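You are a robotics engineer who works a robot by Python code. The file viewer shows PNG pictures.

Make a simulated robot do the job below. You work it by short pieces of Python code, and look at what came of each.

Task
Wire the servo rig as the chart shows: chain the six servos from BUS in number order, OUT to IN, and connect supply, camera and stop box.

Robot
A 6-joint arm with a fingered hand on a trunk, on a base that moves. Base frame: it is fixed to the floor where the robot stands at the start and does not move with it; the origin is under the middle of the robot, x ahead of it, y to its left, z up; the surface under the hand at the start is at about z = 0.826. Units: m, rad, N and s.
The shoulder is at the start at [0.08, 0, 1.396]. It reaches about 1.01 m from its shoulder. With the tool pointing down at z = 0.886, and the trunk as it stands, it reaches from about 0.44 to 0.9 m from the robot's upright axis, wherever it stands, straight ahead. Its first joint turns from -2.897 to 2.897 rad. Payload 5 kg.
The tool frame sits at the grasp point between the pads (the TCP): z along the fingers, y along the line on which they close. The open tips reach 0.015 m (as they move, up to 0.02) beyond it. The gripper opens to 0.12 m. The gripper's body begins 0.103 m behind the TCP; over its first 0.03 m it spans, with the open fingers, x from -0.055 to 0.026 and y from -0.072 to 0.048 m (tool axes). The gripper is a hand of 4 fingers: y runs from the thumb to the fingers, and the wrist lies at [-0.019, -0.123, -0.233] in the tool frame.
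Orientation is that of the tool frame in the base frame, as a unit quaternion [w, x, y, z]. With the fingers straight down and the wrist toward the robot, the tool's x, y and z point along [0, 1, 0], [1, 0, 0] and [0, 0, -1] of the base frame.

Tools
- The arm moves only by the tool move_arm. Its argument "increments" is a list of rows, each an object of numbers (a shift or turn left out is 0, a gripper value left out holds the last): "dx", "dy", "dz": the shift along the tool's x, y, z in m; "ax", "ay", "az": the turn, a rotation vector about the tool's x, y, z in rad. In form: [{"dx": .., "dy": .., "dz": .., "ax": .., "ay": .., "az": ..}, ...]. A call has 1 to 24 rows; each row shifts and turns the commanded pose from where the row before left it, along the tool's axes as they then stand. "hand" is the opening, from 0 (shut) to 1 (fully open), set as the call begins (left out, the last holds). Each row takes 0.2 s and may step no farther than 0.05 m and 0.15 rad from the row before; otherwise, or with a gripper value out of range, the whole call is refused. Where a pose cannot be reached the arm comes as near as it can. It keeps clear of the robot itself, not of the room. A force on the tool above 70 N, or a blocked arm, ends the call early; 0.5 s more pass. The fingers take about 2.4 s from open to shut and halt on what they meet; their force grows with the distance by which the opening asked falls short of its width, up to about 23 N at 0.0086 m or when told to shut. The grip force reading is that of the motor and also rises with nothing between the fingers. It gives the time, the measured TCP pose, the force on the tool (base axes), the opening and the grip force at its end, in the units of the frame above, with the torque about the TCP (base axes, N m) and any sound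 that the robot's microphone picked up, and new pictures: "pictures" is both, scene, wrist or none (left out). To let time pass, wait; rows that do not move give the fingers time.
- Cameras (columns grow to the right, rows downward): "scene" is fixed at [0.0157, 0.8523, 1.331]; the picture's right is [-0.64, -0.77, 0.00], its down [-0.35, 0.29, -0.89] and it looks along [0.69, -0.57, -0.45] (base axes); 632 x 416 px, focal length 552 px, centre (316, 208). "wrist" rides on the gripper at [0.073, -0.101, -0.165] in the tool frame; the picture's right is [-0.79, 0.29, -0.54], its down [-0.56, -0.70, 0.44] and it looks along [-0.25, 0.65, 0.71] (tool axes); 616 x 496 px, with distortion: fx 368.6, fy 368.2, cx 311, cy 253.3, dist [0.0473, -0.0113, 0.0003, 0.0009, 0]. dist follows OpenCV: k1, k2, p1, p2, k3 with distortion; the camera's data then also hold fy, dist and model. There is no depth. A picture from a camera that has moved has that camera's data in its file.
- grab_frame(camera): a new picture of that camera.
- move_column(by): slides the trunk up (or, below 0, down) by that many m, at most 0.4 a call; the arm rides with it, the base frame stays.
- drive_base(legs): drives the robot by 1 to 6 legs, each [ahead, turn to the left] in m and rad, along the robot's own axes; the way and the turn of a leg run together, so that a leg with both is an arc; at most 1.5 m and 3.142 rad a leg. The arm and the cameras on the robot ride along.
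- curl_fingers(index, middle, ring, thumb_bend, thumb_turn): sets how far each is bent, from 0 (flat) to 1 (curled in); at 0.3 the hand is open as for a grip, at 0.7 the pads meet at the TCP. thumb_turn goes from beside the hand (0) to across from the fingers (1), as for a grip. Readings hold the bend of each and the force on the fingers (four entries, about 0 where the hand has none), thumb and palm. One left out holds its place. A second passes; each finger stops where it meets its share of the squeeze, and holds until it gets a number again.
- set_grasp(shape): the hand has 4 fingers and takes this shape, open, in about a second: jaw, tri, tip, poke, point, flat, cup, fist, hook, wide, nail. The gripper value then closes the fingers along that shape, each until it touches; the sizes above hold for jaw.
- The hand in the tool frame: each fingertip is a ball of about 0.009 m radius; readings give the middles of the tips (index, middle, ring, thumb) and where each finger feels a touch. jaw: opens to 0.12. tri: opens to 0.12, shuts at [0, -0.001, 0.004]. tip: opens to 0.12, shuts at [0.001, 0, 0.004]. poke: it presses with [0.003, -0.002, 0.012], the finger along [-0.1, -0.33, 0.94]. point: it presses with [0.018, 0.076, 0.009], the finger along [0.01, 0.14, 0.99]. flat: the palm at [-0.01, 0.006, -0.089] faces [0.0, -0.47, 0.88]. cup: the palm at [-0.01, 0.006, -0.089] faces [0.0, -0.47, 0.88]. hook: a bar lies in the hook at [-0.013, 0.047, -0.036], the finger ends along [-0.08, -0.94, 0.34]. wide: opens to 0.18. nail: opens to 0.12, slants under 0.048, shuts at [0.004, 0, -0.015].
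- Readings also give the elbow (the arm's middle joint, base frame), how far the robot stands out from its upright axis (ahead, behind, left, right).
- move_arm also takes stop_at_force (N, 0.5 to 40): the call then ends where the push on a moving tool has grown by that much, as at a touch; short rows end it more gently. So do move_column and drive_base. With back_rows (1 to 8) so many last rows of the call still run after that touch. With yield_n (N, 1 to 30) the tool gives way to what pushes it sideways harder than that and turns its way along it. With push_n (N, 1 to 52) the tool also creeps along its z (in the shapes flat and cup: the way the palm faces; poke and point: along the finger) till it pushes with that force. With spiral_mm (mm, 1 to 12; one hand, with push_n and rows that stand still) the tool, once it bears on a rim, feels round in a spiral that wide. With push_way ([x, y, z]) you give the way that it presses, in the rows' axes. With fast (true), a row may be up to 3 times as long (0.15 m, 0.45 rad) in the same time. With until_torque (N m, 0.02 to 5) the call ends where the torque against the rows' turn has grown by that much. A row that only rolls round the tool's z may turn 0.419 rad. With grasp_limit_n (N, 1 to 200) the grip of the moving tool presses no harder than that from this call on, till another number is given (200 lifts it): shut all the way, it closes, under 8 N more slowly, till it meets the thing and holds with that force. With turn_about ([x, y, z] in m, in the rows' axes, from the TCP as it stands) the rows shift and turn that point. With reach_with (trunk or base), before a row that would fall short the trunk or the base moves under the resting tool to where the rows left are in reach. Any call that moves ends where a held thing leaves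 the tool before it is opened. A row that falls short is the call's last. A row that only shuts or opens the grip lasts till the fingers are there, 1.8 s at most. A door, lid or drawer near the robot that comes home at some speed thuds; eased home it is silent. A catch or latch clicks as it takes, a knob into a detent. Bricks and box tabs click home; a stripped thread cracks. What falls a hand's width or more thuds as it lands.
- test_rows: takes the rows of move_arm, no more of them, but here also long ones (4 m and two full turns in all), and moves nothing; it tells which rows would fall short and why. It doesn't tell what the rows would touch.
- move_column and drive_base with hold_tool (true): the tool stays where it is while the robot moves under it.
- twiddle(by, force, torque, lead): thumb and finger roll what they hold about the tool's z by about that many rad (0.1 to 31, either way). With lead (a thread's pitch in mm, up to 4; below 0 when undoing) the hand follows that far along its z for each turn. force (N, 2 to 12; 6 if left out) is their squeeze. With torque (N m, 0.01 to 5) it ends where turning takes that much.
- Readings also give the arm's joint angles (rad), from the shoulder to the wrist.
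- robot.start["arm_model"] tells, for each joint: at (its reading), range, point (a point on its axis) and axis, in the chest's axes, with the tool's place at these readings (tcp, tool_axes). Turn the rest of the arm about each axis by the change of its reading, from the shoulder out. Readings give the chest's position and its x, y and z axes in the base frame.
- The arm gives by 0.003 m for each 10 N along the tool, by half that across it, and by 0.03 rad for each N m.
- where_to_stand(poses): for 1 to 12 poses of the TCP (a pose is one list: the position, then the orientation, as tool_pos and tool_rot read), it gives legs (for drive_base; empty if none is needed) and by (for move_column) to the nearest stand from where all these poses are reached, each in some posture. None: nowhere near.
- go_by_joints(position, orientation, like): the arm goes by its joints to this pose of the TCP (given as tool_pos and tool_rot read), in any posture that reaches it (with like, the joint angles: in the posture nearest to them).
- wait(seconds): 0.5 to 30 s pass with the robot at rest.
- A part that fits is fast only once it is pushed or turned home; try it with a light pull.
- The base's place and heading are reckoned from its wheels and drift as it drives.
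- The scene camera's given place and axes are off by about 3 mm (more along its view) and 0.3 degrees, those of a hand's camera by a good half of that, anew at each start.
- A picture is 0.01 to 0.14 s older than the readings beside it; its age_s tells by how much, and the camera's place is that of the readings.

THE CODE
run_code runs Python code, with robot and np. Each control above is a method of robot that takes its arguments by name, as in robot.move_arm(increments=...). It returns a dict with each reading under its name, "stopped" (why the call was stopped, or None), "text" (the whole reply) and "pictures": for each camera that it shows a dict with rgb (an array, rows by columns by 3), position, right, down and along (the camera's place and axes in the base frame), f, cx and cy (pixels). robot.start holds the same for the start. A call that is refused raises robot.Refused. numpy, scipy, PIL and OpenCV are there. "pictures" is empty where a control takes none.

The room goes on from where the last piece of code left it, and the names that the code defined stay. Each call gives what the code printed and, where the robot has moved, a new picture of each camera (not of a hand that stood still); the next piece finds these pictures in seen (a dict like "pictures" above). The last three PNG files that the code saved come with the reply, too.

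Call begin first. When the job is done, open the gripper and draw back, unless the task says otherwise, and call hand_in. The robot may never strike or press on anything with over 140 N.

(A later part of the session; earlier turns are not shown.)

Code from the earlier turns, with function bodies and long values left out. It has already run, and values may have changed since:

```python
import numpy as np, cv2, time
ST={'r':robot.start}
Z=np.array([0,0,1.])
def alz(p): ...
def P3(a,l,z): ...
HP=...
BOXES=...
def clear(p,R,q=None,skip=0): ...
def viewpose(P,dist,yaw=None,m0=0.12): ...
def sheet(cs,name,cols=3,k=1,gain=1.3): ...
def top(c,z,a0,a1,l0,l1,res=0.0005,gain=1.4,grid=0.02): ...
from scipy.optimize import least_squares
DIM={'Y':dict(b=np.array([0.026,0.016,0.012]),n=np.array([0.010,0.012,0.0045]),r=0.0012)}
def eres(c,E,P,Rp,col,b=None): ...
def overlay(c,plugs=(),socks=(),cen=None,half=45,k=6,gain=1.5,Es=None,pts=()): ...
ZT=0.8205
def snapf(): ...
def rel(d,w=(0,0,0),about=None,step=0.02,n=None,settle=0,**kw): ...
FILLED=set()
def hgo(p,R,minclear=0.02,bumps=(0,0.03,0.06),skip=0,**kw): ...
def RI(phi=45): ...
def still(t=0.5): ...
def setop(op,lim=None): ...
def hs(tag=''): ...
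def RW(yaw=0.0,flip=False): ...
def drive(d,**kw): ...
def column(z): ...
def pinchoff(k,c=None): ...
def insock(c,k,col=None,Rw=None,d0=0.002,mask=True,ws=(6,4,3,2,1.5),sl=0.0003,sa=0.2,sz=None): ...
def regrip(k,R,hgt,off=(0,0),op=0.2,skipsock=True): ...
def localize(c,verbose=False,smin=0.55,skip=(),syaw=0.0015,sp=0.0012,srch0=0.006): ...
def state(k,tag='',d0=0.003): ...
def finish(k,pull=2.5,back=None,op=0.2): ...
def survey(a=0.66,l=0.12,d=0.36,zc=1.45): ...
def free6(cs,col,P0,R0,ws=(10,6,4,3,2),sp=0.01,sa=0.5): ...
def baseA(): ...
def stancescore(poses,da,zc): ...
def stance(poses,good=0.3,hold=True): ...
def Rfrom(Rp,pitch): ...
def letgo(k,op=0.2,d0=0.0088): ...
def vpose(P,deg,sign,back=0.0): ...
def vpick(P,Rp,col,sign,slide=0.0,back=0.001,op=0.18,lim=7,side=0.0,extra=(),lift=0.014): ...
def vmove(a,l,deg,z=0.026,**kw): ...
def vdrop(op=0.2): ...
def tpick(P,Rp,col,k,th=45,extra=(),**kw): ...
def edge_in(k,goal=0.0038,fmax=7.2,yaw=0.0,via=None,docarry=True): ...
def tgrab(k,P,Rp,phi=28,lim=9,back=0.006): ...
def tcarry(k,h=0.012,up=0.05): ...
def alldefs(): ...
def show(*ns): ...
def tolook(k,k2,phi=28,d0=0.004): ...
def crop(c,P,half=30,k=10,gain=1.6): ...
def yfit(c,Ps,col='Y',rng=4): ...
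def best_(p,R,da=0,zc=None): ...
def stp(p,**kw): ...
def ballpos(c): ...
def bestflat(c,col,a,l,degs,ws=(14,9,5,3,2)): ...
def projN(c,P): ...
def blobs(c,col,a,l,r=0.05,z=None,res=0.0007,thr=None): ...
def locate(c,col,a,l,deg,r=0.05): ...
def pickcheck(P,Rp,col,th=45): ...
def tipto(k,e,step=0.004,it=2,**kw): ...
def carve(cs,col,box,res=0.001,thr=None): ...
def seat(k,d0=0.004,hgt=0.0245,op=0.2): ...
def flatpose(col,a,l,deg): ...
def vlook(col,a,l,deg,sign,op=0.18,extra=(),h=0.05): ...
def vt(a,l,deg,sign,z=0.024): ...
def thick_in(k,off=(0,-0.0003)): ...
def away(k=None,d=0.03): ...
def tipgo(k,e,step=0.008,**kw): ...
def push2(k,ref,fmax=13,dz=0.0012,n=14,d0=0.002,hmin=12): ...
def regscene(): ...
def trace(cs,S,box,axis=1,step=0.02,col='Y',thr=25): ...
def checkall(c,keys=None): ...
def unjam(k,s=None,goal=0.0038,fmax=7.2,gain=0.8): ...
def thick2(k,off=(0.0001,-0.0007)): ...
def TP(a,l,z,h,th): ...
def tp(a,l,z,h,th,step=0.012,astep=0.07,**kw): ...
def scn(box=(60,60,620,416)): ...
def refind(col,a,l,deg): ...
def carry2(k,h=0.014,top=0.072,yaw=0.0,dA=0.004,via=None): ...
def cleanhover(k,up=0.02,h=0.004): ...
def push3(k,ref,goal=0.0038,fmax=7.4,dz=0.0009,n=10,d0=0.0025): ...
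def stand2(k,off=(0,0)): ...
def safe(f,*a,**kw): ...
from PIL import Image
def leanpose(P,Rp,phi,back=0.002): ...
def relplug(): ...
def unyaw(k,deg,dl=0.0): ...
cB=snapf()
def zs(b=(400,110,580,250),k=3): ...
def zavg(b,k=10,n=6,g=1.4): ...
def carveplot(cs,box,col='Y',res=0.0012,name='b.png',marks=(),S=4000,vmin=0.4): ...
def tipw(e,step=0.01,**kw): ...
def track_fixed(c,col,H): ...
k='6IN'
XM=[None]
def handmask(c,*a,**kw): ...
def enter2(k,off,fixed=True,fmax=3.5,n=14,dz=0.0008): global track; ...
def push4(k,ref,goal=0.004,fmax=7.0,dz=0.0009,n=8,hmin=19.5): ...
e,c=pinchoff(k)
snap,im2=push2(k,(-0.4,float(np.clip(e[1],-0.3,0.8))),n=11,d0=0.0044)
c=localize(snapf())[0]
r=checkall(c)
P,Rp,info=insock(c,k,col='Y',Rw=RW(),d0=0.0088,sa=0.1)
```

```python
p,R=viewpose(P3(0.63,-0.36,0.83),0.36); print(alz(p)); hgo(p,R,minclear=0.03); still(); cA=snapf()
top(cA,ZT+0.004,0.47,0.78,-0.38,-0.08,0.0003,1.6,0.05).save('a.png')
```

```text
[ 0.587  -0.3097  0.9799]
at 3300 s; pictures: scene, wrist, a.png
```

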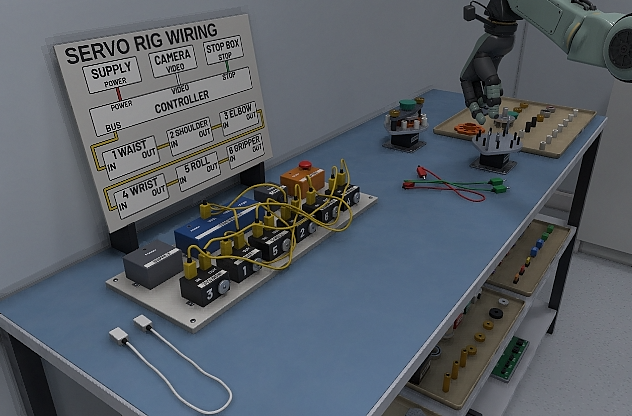

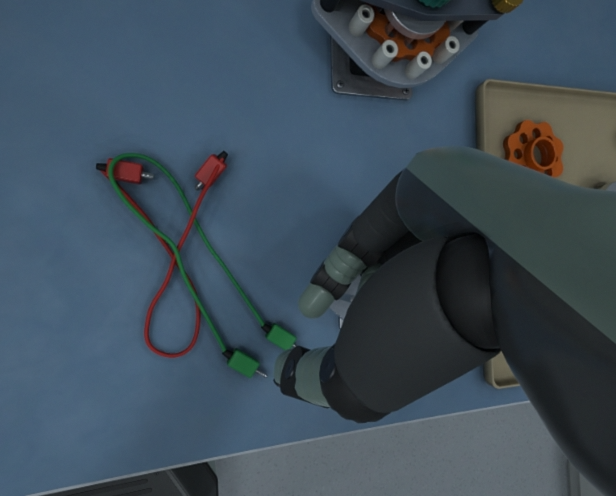

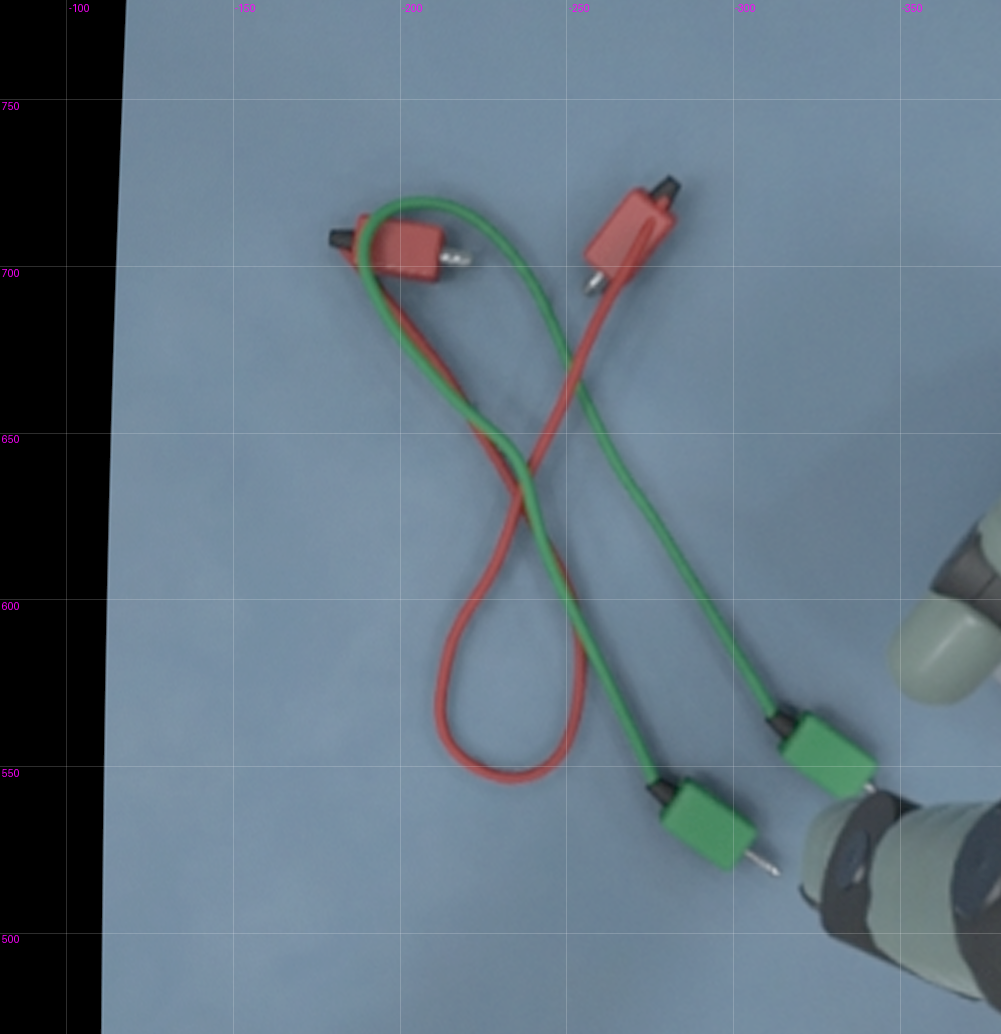

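```python
for n_ in ('fitplug','edges','eres','inhand','track','nomhand','grasppose','blobs'): show(n_)
```

```text
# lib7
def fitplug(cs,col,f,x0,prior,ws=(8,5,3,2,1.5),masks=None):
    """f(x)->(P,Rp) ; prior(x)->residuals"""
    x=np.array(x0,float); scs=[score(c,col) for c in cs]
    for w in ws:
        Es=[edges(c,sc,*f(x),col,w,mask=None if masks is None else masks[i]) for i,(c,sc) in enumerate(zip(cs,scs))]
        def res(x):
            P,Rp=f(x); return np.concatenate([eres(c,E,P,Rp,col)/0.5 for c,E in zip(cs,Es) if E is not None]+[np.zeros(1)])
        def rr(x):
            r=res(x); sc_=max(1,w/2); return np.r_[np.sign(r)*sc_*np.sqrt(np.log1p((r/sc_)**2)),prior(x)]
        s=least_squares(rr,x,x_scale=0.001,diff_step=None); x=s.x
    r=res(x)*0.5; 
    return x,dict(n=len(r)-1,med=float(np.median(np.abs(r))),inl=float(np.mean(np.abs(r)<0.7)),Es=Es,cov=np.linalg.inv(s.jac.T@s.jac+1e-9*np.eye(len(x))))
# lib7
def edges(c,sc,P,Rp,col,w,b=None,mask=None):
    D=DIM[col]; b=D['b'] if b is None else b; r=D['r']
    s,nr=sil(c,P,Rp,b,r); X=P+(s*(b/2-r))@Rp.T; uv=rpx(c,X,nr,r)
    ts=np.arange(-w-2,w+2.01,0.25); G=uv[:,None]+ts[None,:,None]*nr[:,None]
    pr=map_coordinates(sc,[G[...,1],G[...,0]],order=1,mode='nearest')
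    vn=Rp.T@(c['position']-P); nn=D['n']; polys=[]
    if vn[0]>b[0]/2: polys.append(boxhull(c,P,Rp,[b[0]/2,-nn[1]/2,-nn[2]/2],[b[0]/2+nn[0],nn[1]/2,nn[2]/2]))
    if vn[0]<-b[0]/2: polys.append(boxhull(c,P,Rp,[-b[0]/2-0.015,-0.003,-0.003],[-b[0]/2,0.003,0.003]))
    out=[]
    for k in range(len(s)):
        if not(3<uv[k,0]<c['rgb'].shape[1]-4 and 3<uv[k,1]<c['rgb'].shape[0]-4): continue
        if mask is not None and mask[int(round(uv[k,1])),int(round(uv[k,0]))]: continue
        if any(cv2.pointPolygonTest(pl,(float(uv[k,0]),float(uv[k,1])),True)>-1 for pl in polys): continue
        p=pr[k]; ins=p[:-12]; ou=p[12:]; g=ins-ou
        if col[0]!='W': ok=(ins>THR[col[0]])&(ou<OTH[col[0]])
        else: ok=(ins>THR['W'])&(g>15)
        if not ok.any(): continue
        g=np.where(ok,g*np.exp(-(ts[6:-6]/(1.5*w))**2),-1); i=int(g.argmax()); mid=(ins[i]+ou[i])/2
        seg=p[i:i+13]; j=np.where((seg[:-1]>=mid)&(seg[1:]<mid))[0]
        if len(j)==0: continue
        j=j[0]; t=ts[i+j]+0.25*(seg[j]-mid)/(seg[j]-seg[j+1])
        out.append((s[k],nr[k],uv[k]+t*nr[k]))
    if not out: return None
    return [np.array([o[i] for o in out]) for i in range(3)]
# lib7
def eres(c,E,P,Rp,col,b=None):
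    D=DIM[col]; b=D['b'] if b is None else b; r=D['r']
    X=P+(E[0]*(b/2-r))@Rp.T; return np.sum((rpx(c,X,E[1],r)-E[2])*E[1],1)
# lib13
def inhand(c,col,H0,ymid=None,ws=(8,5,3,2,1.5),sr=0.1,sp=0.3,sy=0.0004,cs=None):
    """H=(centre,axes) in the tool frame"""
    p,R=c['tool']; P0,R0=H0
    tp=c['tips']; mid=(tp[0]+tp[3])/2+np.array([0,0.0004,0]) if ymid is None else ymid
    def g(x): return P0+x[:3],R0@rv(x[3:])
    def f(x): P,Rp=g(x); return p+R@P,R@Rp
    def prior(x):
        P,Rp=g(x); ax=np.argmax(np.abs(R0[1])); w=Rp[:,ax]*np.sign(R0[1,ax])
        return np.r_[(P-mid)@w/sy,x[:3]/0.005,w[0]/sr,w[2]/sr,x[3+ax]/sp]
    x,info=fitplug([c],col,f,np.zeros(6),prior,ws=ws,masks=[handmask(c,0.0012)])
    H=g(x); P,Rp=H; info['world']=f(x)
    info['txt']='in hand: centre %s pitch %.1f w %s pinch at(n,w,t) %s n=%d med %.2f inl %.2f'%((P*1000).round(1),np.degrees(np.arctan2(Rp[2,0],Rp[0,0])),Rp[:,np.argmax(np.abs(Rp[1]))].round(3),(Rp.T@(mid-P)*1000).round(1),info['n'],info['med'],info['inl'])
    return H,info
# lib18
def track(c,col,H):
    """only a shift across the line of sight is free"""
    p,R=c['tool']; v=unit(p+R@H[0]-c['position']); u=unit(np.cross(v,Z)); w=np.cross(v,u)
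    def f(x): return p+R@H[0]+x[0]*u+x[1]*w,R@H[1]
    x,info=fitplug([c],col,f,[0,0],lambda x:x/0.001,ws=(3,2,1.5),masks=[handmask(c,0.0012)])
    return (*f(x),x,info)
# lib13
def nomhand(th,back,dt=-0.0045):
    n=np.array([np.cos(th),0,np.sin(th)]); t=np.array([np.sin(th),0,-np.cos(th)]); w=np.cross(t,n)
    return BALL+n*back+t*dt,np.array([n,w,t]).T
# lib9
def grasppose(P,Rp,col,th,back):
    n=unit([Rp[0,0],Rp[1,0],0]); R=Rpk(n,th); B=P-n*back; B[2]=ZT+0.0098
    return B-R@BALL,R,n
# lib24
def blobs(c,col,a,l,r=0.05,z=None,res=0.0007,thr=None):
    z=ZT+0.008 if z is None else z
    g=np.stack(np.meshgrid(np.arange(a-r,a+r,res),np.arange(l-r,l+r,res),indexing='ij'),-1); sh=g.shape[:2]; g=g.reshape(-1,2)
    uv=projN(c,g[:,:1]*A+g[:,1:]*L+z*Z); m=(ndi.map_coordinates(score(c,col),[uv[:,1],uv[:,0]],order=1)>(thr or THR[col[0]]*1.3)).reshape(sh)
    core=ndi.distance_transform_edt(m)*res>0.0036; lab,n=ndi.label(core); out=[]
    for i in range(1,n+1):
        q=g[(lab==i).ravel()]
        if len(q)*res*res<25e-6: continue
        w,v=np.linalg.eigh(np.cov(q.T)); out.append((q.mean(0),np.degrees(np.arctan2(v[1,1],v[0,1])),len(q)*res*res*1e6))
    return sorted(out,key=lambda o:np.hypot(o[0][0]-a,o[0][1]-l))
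at 3300 s; pictures: none, as the robot has not moved
```

```python
cR=[];cG=[]
for w in [(0.68,-0.31,0.90,60,0),(0.72,-0.31,0.90,110,-10),(0.66,-0.25,0.90,10,15)]:
    try: tp(*w,step=0.02,astep=0.1,minclear=0.02); still(); cR.append(snapf())
    except RuntimeError as e: print(w,e)
for w in [(0.50,-0.29,0.90,10,0),(0.49,-0.32,0.915,60,0),(0.56,-0.33,0.92,130,-10)]:
    try: tp(*w,step=0.02,astep=0.1,minclear=0.02); still(); cG.append(snapf())
    except RuntimeError as e: print(w,e)
sheet([crop(c,P3(0.71,-0.268,0.826),60,5,1.6) for c in cR]+[crop(c,P3(0.533,-0.293,0.826),60,5,1.6) for c in cG],'a.png')
```

```text
(0.49, -0.32, 0.915, 60, 0) no path (0.5256126697118821, (0.007233479857419168, (6, 5)), 0, 2, array([ 0.7282,  0.1237,  0.    ,  1.8472,  0.1241, -1.3367, -0.191 ]))
at 3319 s; pictures: scene, wrist, a.png
```

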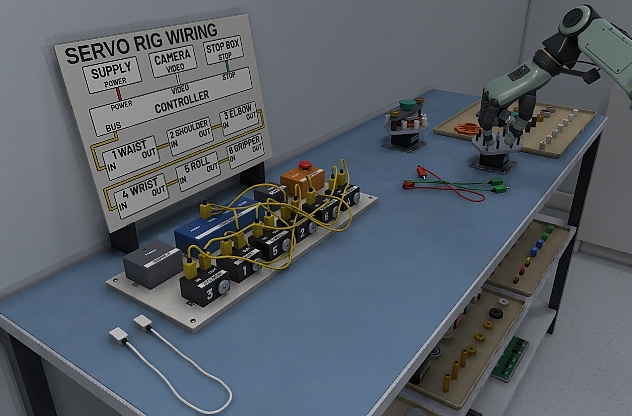

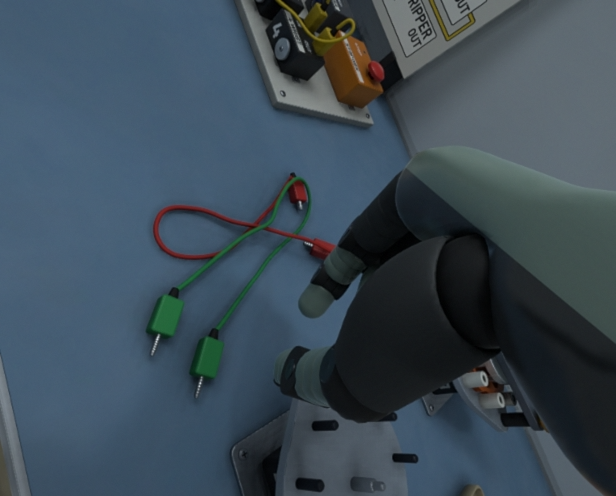

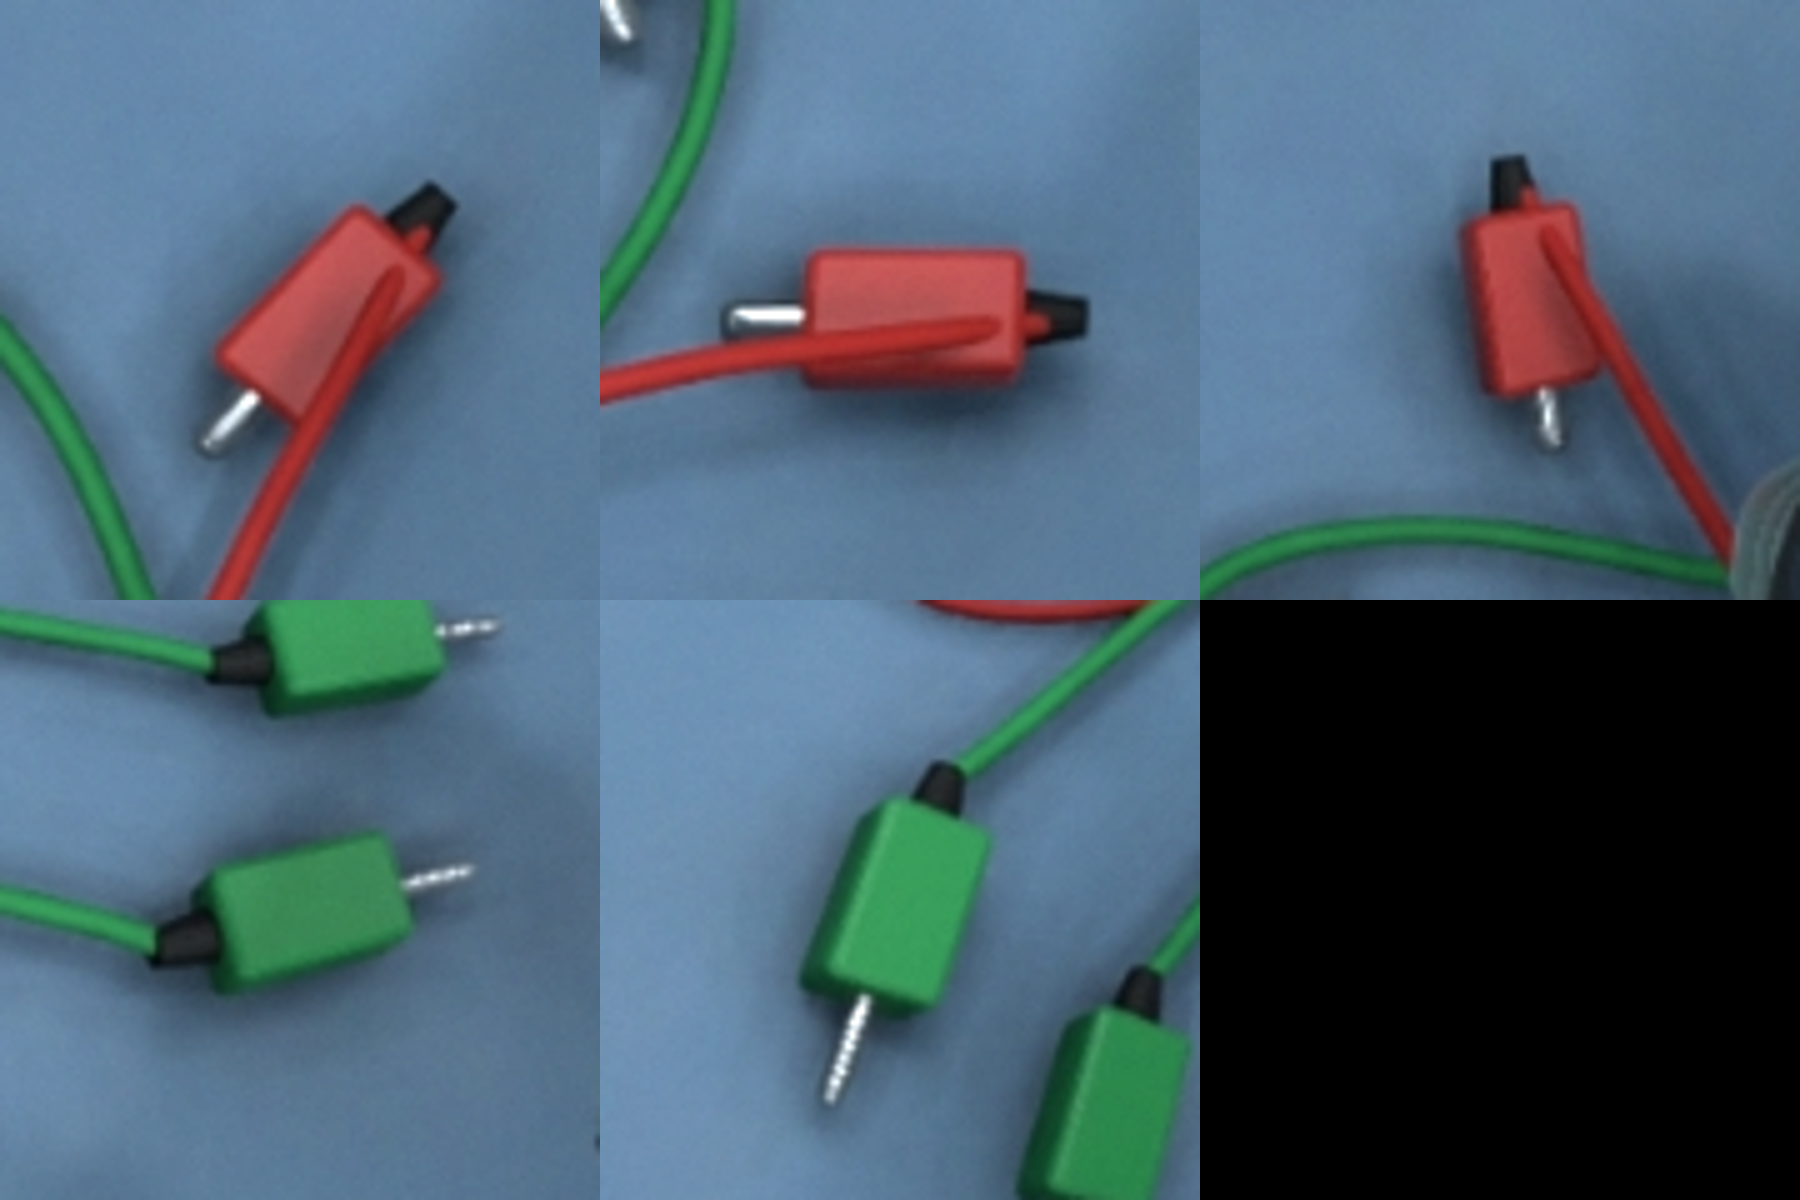

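```python
rel(P3(0,0.06,0.04),step=0.02)
DIM['R']=dict(b=np.array([0.025,0.0154,0.0118]),n=np.array([0.0095,0.0055,0.0055]),r=0.0012)
DIM['G']=dict(b=np.array([0.025,0.0154,0.0118]),n=np.array([0.014,0.0035,0.0035]),r=0.0012)
print(OTH,BOXES)
def dimfit(cs,col,a,l,deg):
    xs=[];Es=[]
    for c in cs:
        P,Rp,info=locate(c,col,a,l,deg,r=0.02); xs+= [P[0],P[1],np.arctan2(Rp[1,0],Rp[0,0])]; Es.append(info['Es'][0])
    def pl(x,i,b): n=np.array([np.cos(x[3*i+2]),np.sin(x[3*i+2]),0]); return np.array([x[3*i],x[3*i+1],ZT+b[2]/2]),np.array([n,np.cross(Z,n),Z]).T
    def rr(x):
        b=x[-3:]; r=np.concatenate([eres(c,E,*pl(x,i,b),col,b) for i,(c,E) in enumerate(zip(cs,Es))])/0.3
        return np.r_[np.sign(r)*np.sqrt(np.log1p(r**2)),(b-DIM[col]['b'])/0.003]
    s=least_squares(rr,np.r_[xs,DIM[col]['b']],x_scale=0.001); b=s.x[-3:]; print(col,(b*1000).round(2),(np.sqrt(np.diag(np.linalg.inv(s.jac.T@s.jac)))[-3:]*1000).round(2))
    return b,[pl(s.x,i,b) for i in range(len(cs))]
bR,pR=dimfit(cR,'R',0.71,-0.268,143); bG,pG=dimfit(cG,'G',0.533,-0.293,-125)
sheet([overlay(c,[(*p,'R')],half=50,k=6) for c,p in zip(cR,pR)]+[overlay(c,[(*p,'G')],half=50,k=6) for c,p in zip(cG,pG)],'a.png')
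```

```text
{'Y': 6, 'R': 6, 'G': 8} [((0.735, -0.055, 0), (0.795, 0.395, 0.869)), ((0.835, -0.08, 0), (0.905, 0.41, 0.876)), ((0.84, -0.09, 0), (0.905, -0.03, 0.9)), ((0.52, -0.5, 0), (0.68, -0.35, 0.94)), ((0.75, -0.5, 0), (0.92, -0.35, 0.95))]
found A 0.7087 L -0.2710 z 0.8267 deg 140.1 64 0.26 0.75
found A 0.7098 L -0.2702 z 0.8265 deg 144.1 64 0.16 0.92
found A 0.7074 L -0.2715 z 0.8264 deg 136.7 54 0.17 0.89
R [26.43 16.2   9.11] [0.19 0.08 0.35]
found A 0.5323 L -0.2924 z 0.8261 deg -125.0 66 0.25 0.99
found A 0.5318 L -0.2930 z 0.8262 deg -126.2 70 0.21 1.0
G [24.97 14.94 12.1 ] [0.14 0.09 0.31]
at 3320 s; pictures: scene, wrist, a.png
```

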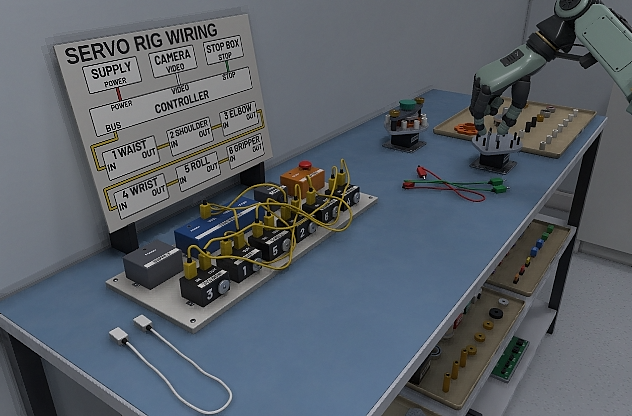

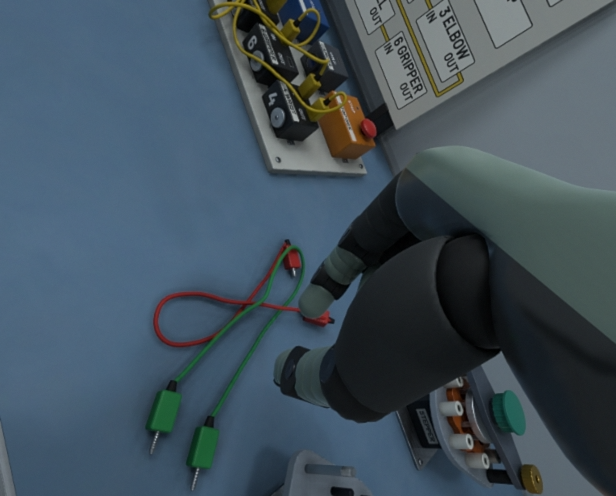

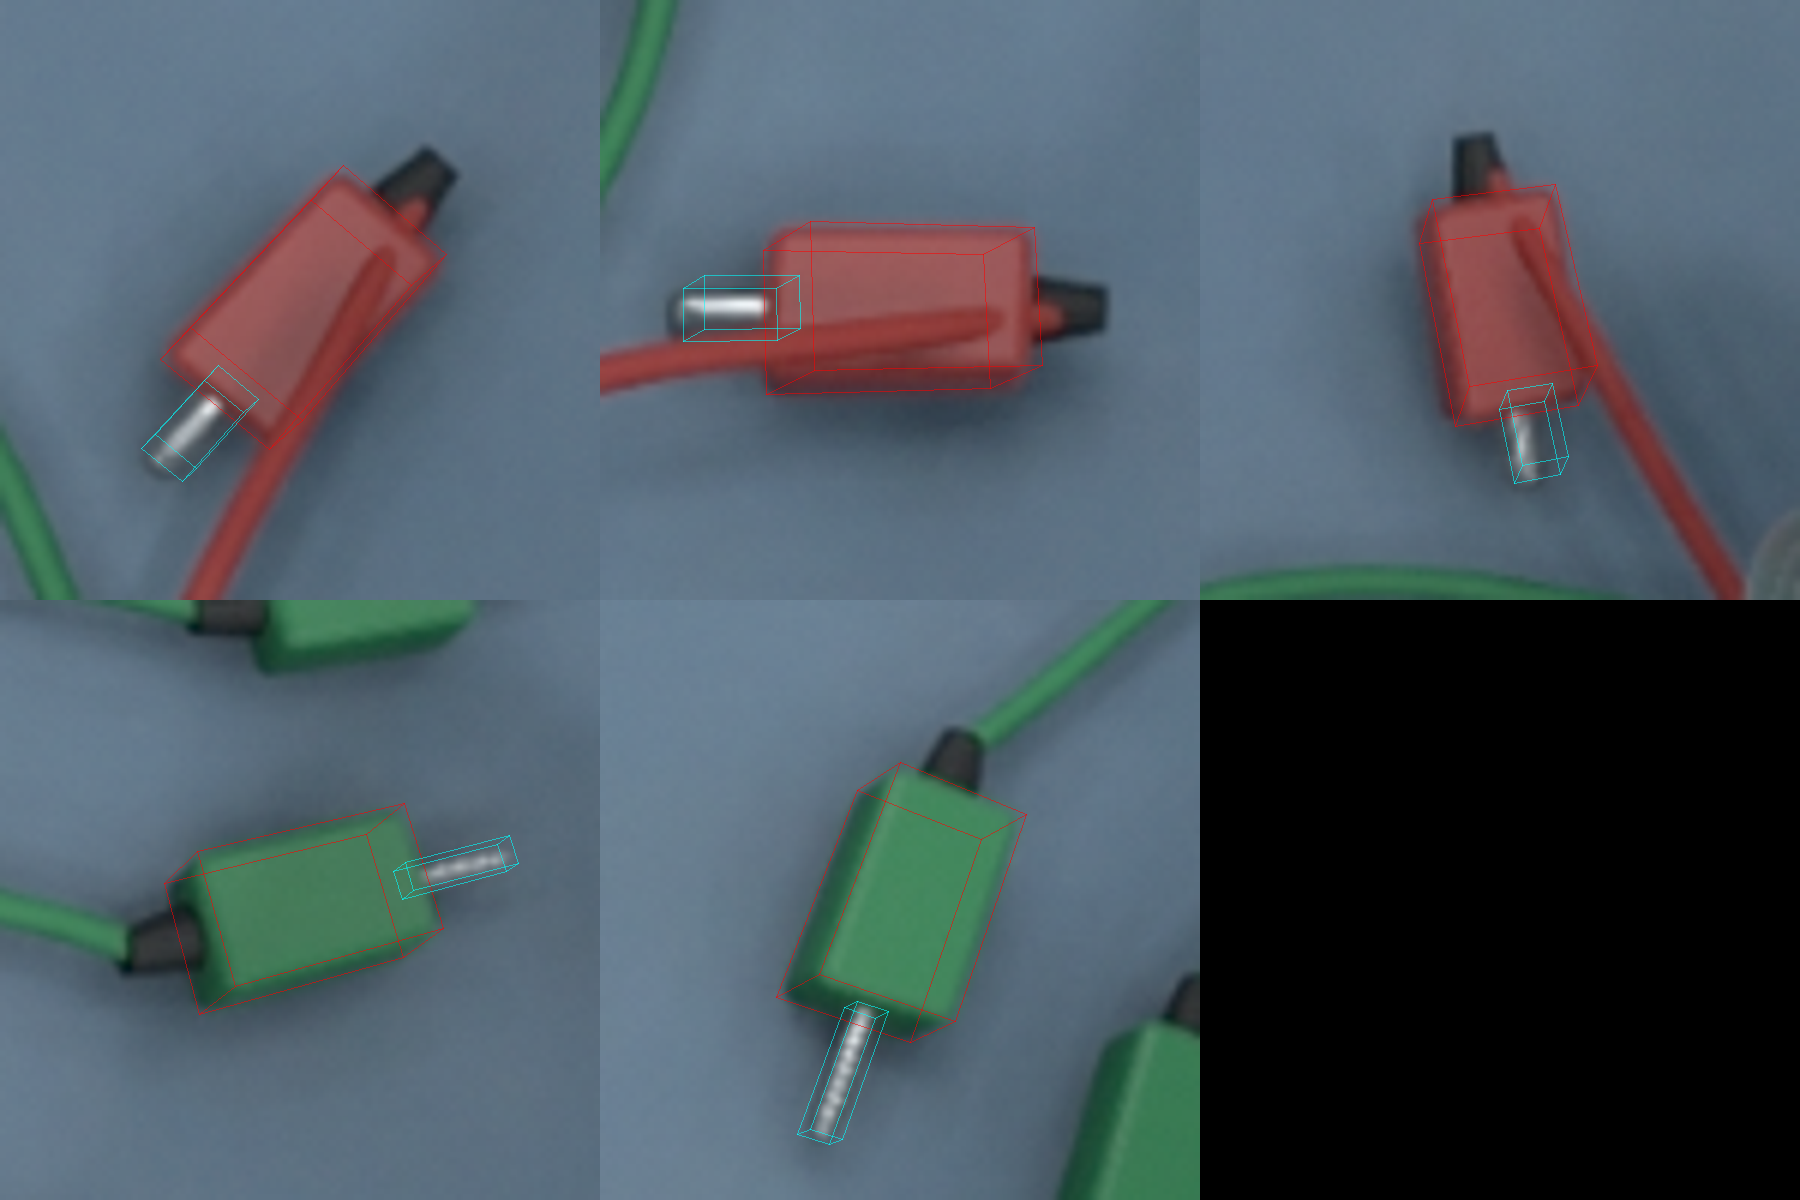

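```python
DIM['G']['b']=np.array([0.025,0.0151,0.0119])
ws=[(0.532,-0.293,0.83,55,0),(0.60,-0.24,0.93,90,0),(0.70,-0.19,0.97,130,0),(0.79,-0.17,0.92,165,0),(0.85,-0.18,0.83,175,0),(0.83,-0.18,0.83,185,0)]
for w in ws:
    print(w,[round(float(stancescore([TP(*w)],aa-baseA(),zc)),2) for aa,zc in ((0,1.45),(0.05,1.45),(0.05,1.38),(0.11,1.45),(0.11,1.38))],clear(*TP(*w),None,2))
for h in (0,20,40,60):
    P,Rp=flatpose('G',0.84,-0.18,h); pickcheck(P,Rp,'G')
```

```text
(0.532, -0.293, 0.83, 55, 0) [0.37, 0.22, 0.19, 0.06, 0.11] (-0.014118715247745592, (6, 8))
(0.6, -0.24, 0.93, 90, 0) [0.59, 0.5, 0.35, 0.34, 0.27] (0.07660606214347845, (6, 2))
(0.7, -0.19, 0.97, 130, 0) [0.43, 0.33, 0.19, 0.23, 0.09] (0.1454740079996755, (6, 6))
(0.79, -0.17, 0.92, 165, 0) [-0.06, -0.02, 0.24, 0.31, 0.15] (0.07588927944121653, (5, 5))
(0.85, -0.18, 0.83, 175, 0) [-0.15, -0.13, -0.1, -0.08, -0.05] (0.037760011233965676, (5, 5))
(0.83, -0.18, 0.83, 185, 0) [-0.16, -0.13, -0.1, -0.07, -0.05] (0.03723249469428359, (5, 3))
clear 0.0305 (0, 6) 0.0419 (0, 2) reach [0.34, 0.63, 0.6]
clear 0.0305 (0, 6) 0.0419 (0, 2) reach [0.54, 0.52, 0.53]
clear 0.0305 (0, 6) 0.0269 (7, 8) reach [0.35, 0.63, 0.63]
clear 0.0235 (6, 12) 0.0037 (7, 8) reach [-0.04, 0.5, 0.74]
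at 3320 s; pictures: none, as the robot has not moved
```

```python
print(np.round(HP,3))
c=snapf()
def big(c,box,k): return Image.fromarray(np.clip(c['rgb']*1.5,0,255).astype(np.uint8)).crop(box).resize(((box[2]-box[0])*k,(box[3]-box[1])*k),Image.BICUBIC)
ims=[top(cc,z,0.50,0.70,-0.50,-0.30,0.0004,1.6,0.02) for z in (0.875,) for cc in (cB,cG[1],c)]+[top(cc,z,0.50,0.70,-0.50,-0.30,0.0004,1.6,0.02) for z in (0.89,) for cc in (cB,cG[1],c)]
sheet(ims,'a.png')
```

```text
[[ 0.     0.02   0.004  0.009]
 [ 0.    -0.02   0.004  0.009]
 [-0.033  0.008 -0.046  0.01 ]
 [-0.033  0.04  -0.046  0.01 ]
 [-0.012  0.008 -0.04   0.01 ]
 [ 0.005  0.04  -0.04   0.012]
 [ 0.005 -0.035 -0.04   0.014]
 [ 0.012  0.04  -0.1    0.015]
 [-0.04   0.04  -0.1    0.015]
 [ 0.01  -0.035 -0.1    0.02 ]
 [-0.019 -0.06  -0.15   0.045]
 [ 0.078 -0.11  -0.172  0.025]
 [-0.019 -0.123 -0.233  0.06 ]]
at 3320 s; pictures: a.png
```

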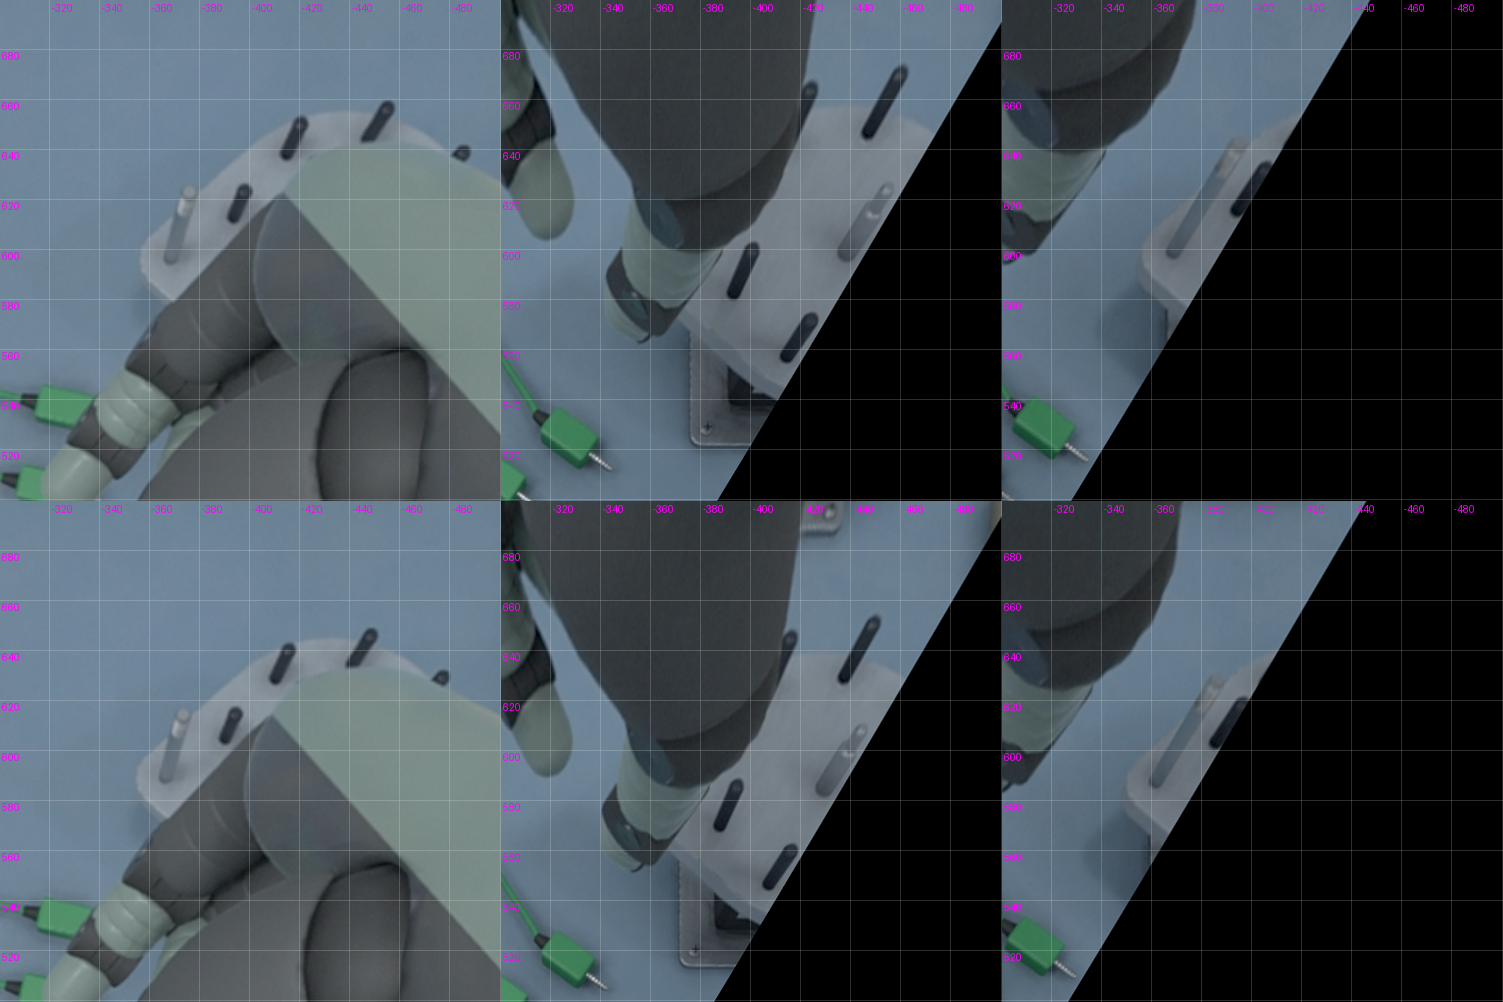

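```python
BOXES[3]=((0.575,-0.5,0),(0.68,-0.355,0.913)); BOXES.append(((0.53,-0.5,0),(0.68,-0.375,0.90)))
ws=[(0.532,-0.293,0.83,55,0),(0.532,-0.293,0.83,235,0),(0.60,-0.24,0.93,180,0),(0.70,-0.19,0.97,110,0),(0.79,-0.18,0.92,50,0),(0.87,-0.19,0.83,20,0),(0.87,-0.19,0.83,40,0),(0.87,-0.19,0.83,70,0),(0.87,-0.19,0.845,20,15)]
for w in ws:
    print(w,[round(float(stancescore([TP(*w)],aa-baseA(),zc)),2) for aa,zc in ((-0.1,1.45),(0,1.45),(0.05,1.45),(0.05,1.38),(0.11,1.45),(0.11,1.38),(0.11,1.30))],np.round(clear(*TP(*w),None,2)[0],3))
```

```text
(0.532, -0.293, 0.83, 55, 0) [0.69, 0.37, 0.22, 0.19, 0.06, 0.11, -0.46] 0.022
(0.532, -0.293, 0.83, 235, 0) [-0.09, -0.03, -0.04, -0.12, -0.08, -0.18, -0.32] 0.025
(0.6, -0.24, 0.93, 180, 0) [-0.04, 0.04, -0.03, -0.1, -0.08, -0.15, -0.21] 0.087
(0.7, -0.19, 0.97, 110, 0) [0.75, 0.54, 0.45, 0.3, 0.37, 0.2, 0.03] 0.142
(0.79, -0.18, 0.92, 50, 0) [-0.03, 0.86, 0.76, 0.59, 0.68, 0.5, 0.09] 0.103
(0.87, -0.19, 0.83, 20, 0) [-0.17, -0.08, -0.04, -0.0, 0.48, 0.67, 0.49] 0.04
(0.87, -0.19, 0.83, 40, 0) [-0.15, -0.05, -0.01, 0.56, 0.72, 0.8, 0.31] 0.04
(0.87, -0.19, 0.83, 70, 0) [-0.12, -0.04, 0.24, 0.69, 0.81, 0.81, 0.24] 0.04
(0.87, -0.19, 0.845, 20, 15) [-0.13, -0.04, 0.42, 0.76, 0.88, 0.75, 0.19] 0.054
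at 3320 s; pictures: none, as the robot has not moved
```

```python
for w in [(0.86,-0.2,0.83,130,0),(0.84,-0.2,0.83,145,0),(0.83,-0.2,0.83,155,0),(0.85,-0.2,0.83,155,-12)]:
    print(w,[round(float(stancescore([TP(*w)],aa-baseA(),zc)),2) for aa,zc in ((0.11,1.45),(0.11,1.38),(0.11,1.33))],np.round(clear(*TP(*w),None,2)[0],3))
tp(0.56,-0.25,0.95,60,0,step=0.02,astep=0.1,minclear=0.02)
P,Rp,im=vlook('G',0.532,-0.293,-125,-1,op=0.17)
ims=vpick(P,Rp,'G',-1,op=0.17); ST['tether']=True; sheet([im]+ims,'a.png')
```

```text
(0.86, -0.2, 0.83, 130, 0) [-0.01, 0.52, 0.6] 0.04
(0.84, -0.2, 0.83, 145, 0) [-0.03, 0.32, 0.49] 0.04
(0.83, -0.2, 0.83, 155, 0) [-0.04, -0.01, 0.44] 0.04
(0.85, -0.2, 0.83, 155, -12) [-0.01, 0.56, 0.49] 0.038
found A 0.5323 L -0.2928 z 0.8266 deg -125.6 69 0.04 1.0
pre A 0.5324 L -0.2935 z 0.8264 deg -125.6 76 0.06 1.0
STOPPED: stopped in row 8: the force on the tool changed by as much as was asked; th
press z 0.8355 F [-0.4 -0.   1.6] ff [0.8, 0.0, 0.0, 0.1] w 0.0225 tips [0.001, 0.019, 0.0049] [-0.0005, -0.0207, 0.0029] ['touch: [[0.0053, 0.0208, 0.016], -, -, -]']
held z 0.8493 F [-0.  -0.2 -0.4] ff [5.1, 0.1, 0.1, 5.2] w 0.0144 tips [0.0019, 0.0143, 0.0038] [0.0001, -0.0156, 0.0036] ['touch: [[0.0017, 0.0087, 0.0036], -, -, [-0.0007, -0.0071, 0.0028]]']
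at 3337 s; pictures: scene, wrist, a.png
```

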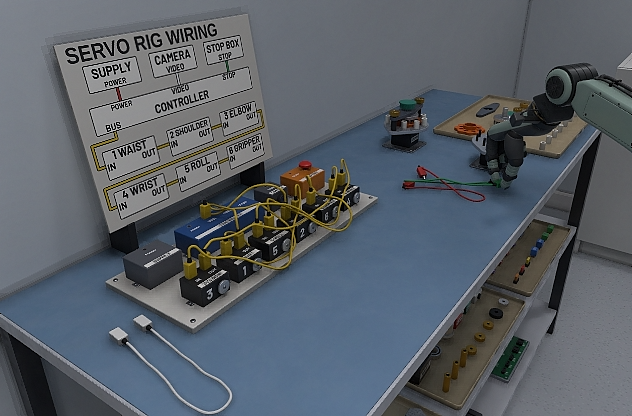

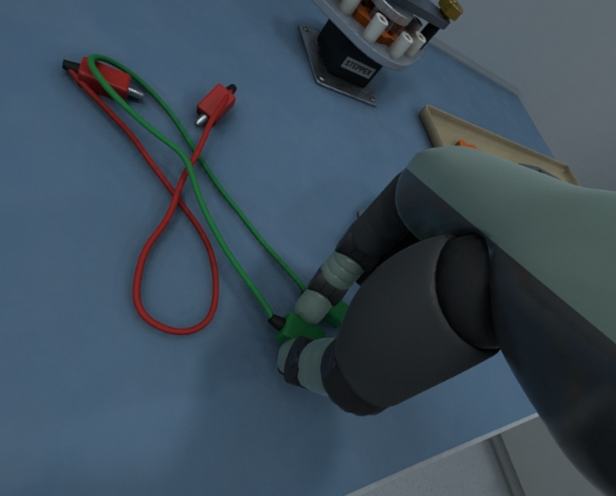

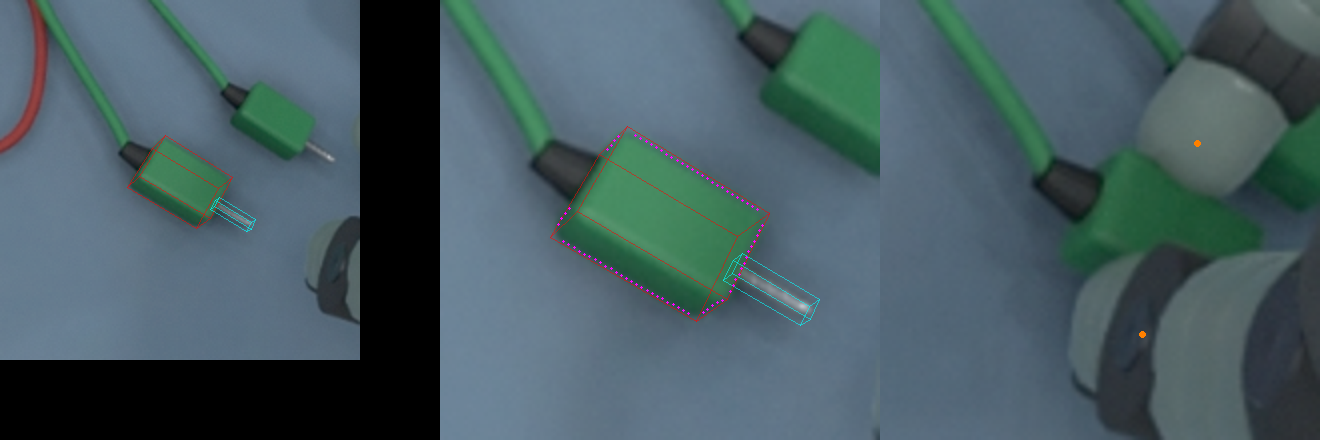

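```python
ims=[]
for w in [(0.545,-0.275,0.91,60,0),(0.61,-0.235,0.99,85,-10),(0.71,-0.205,1.03,115,-20)]:
    tp(*w,step=0.012,minclear=0.015)
ims.append(zavg((370,90,520,220),4,2))
drive(0.11-baseA(),hold_tool=True); column(1.40)
for w in [(0.80,-0.2,0.98,140,-20),(0.85,-0.2,0.89,152,-15)]:
    tp(*w,step=0.012,minclear=0.015)
ims.append(zavg((340,90,490,220),4,2)); hs('back'); sheet(ims,'a.png')
```

```text
base [0.1021, 0.0313, 0.284]
chest z 1.4003 [0.487, 0.36, 0.0, 2.056, 0.328, -1.745, -0.867]
back z 0.8956 F [ 0.4  0.4 -0.2] ff [5.5, 0.0, 0.0, 5.6] w 0.0143 tips [0.0024, 0.0143, 0.005] [-0.0005, -0.0151, 0.002] ['touch: [[0.0018, 0.008, 0.0034], -, -, [0.0003, -0.007, 0.004]]']
at 3355 s; pictures: scene, wrist, a.png
```

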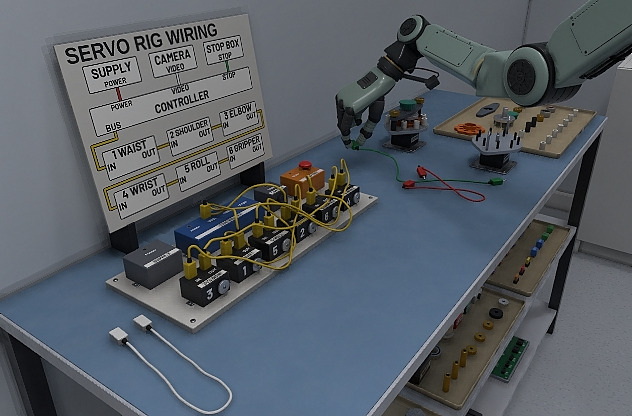

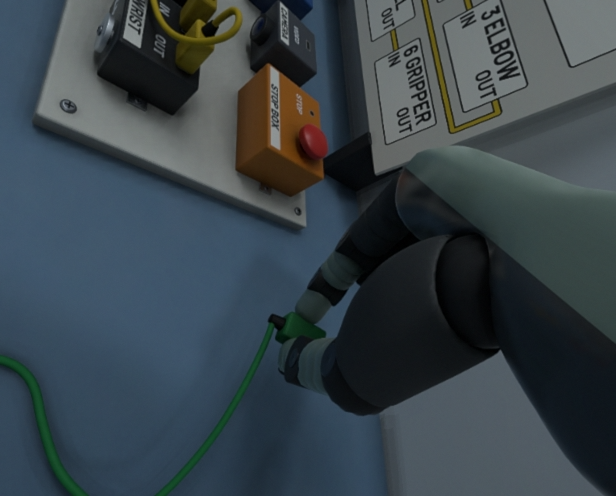

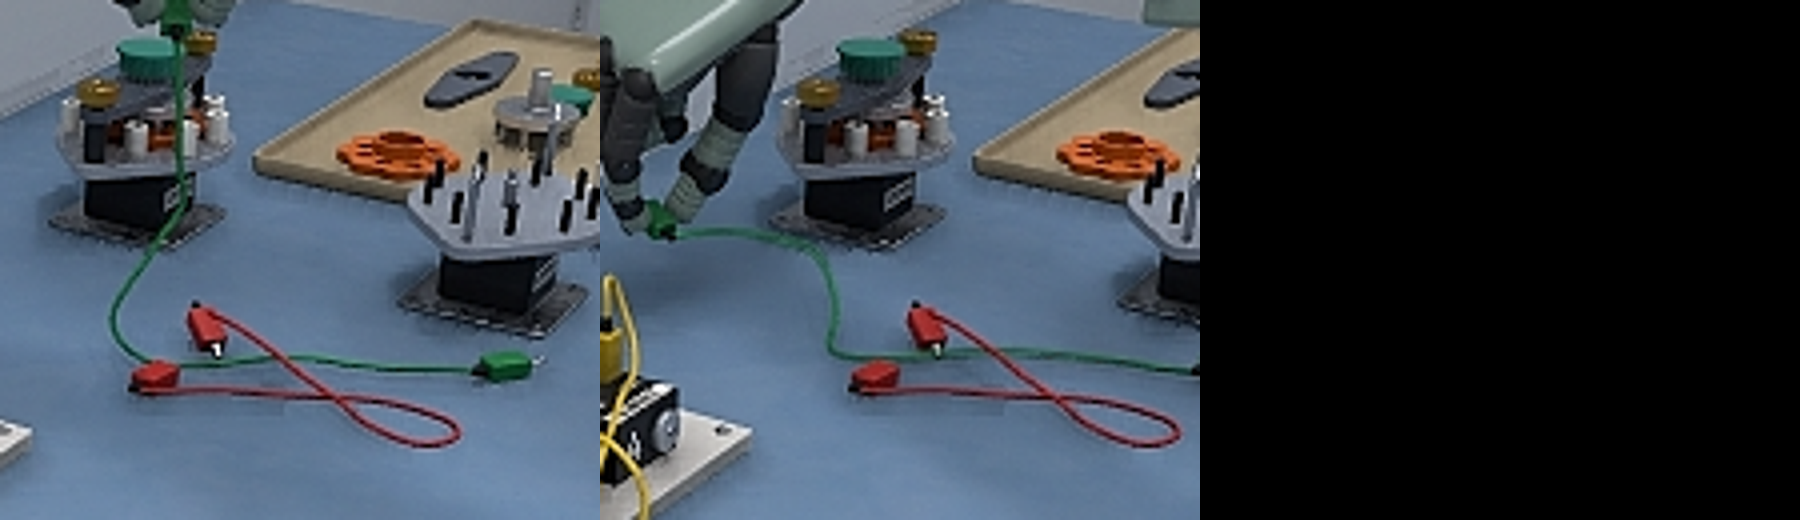

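```python
column(1.36)
try: tp(0.855,-0.19,0.848,160,-8,step=0.01,minclear=0.01)
except RuntimeError as e: print(e); tp(0.85,-0.19,0.848,152,-10,step=0.01,minclear=0.01)
vdrop(op=0.19); ST['tether']=False; rel(0.05*Z,step=0.015); still(); c=snapf(); PG,RG,info=locate(c,'G',0.855,-0.19,-20)
ims=[overlay(c,[(PG,RG,'G')],half=80,k=4)]
column(1.45); tp(0.72,-0.22,0.97,110,0,step=0.02,minclear=0.02); drive(0.0-baseA(),hold_tool=True)
p,R=viewpose(P3(0.70,-0.34,0.83),0.36); hgo(p,R,minclear=0.03); still(); cA=snapf()
ims.append(top(cA,ZT+0.004,0.52,0.90,-0.38,-0.12,0.0006,1.6,0.05)); sheet(ims,'a.png')
```

```text
chest z 1.3582 [0.476, 0.717, 0.0, 1.108, 0.641, -1.553, -1.559]
STOPPED: stopped in row 6: the force on the tool changed by as much as was asked; th
found A 0.8561 L -0.1912 z 0.8263 deg -18.1 60 0.06 1.0
chest z 1.4503 [0.461, 0.942, 0.0, 0.482, 0.667, -1.407, -1.834]
base [0.0015, 0.0029, 0.282]
at 3378 s; pictures: scene, wrist, a.png
```

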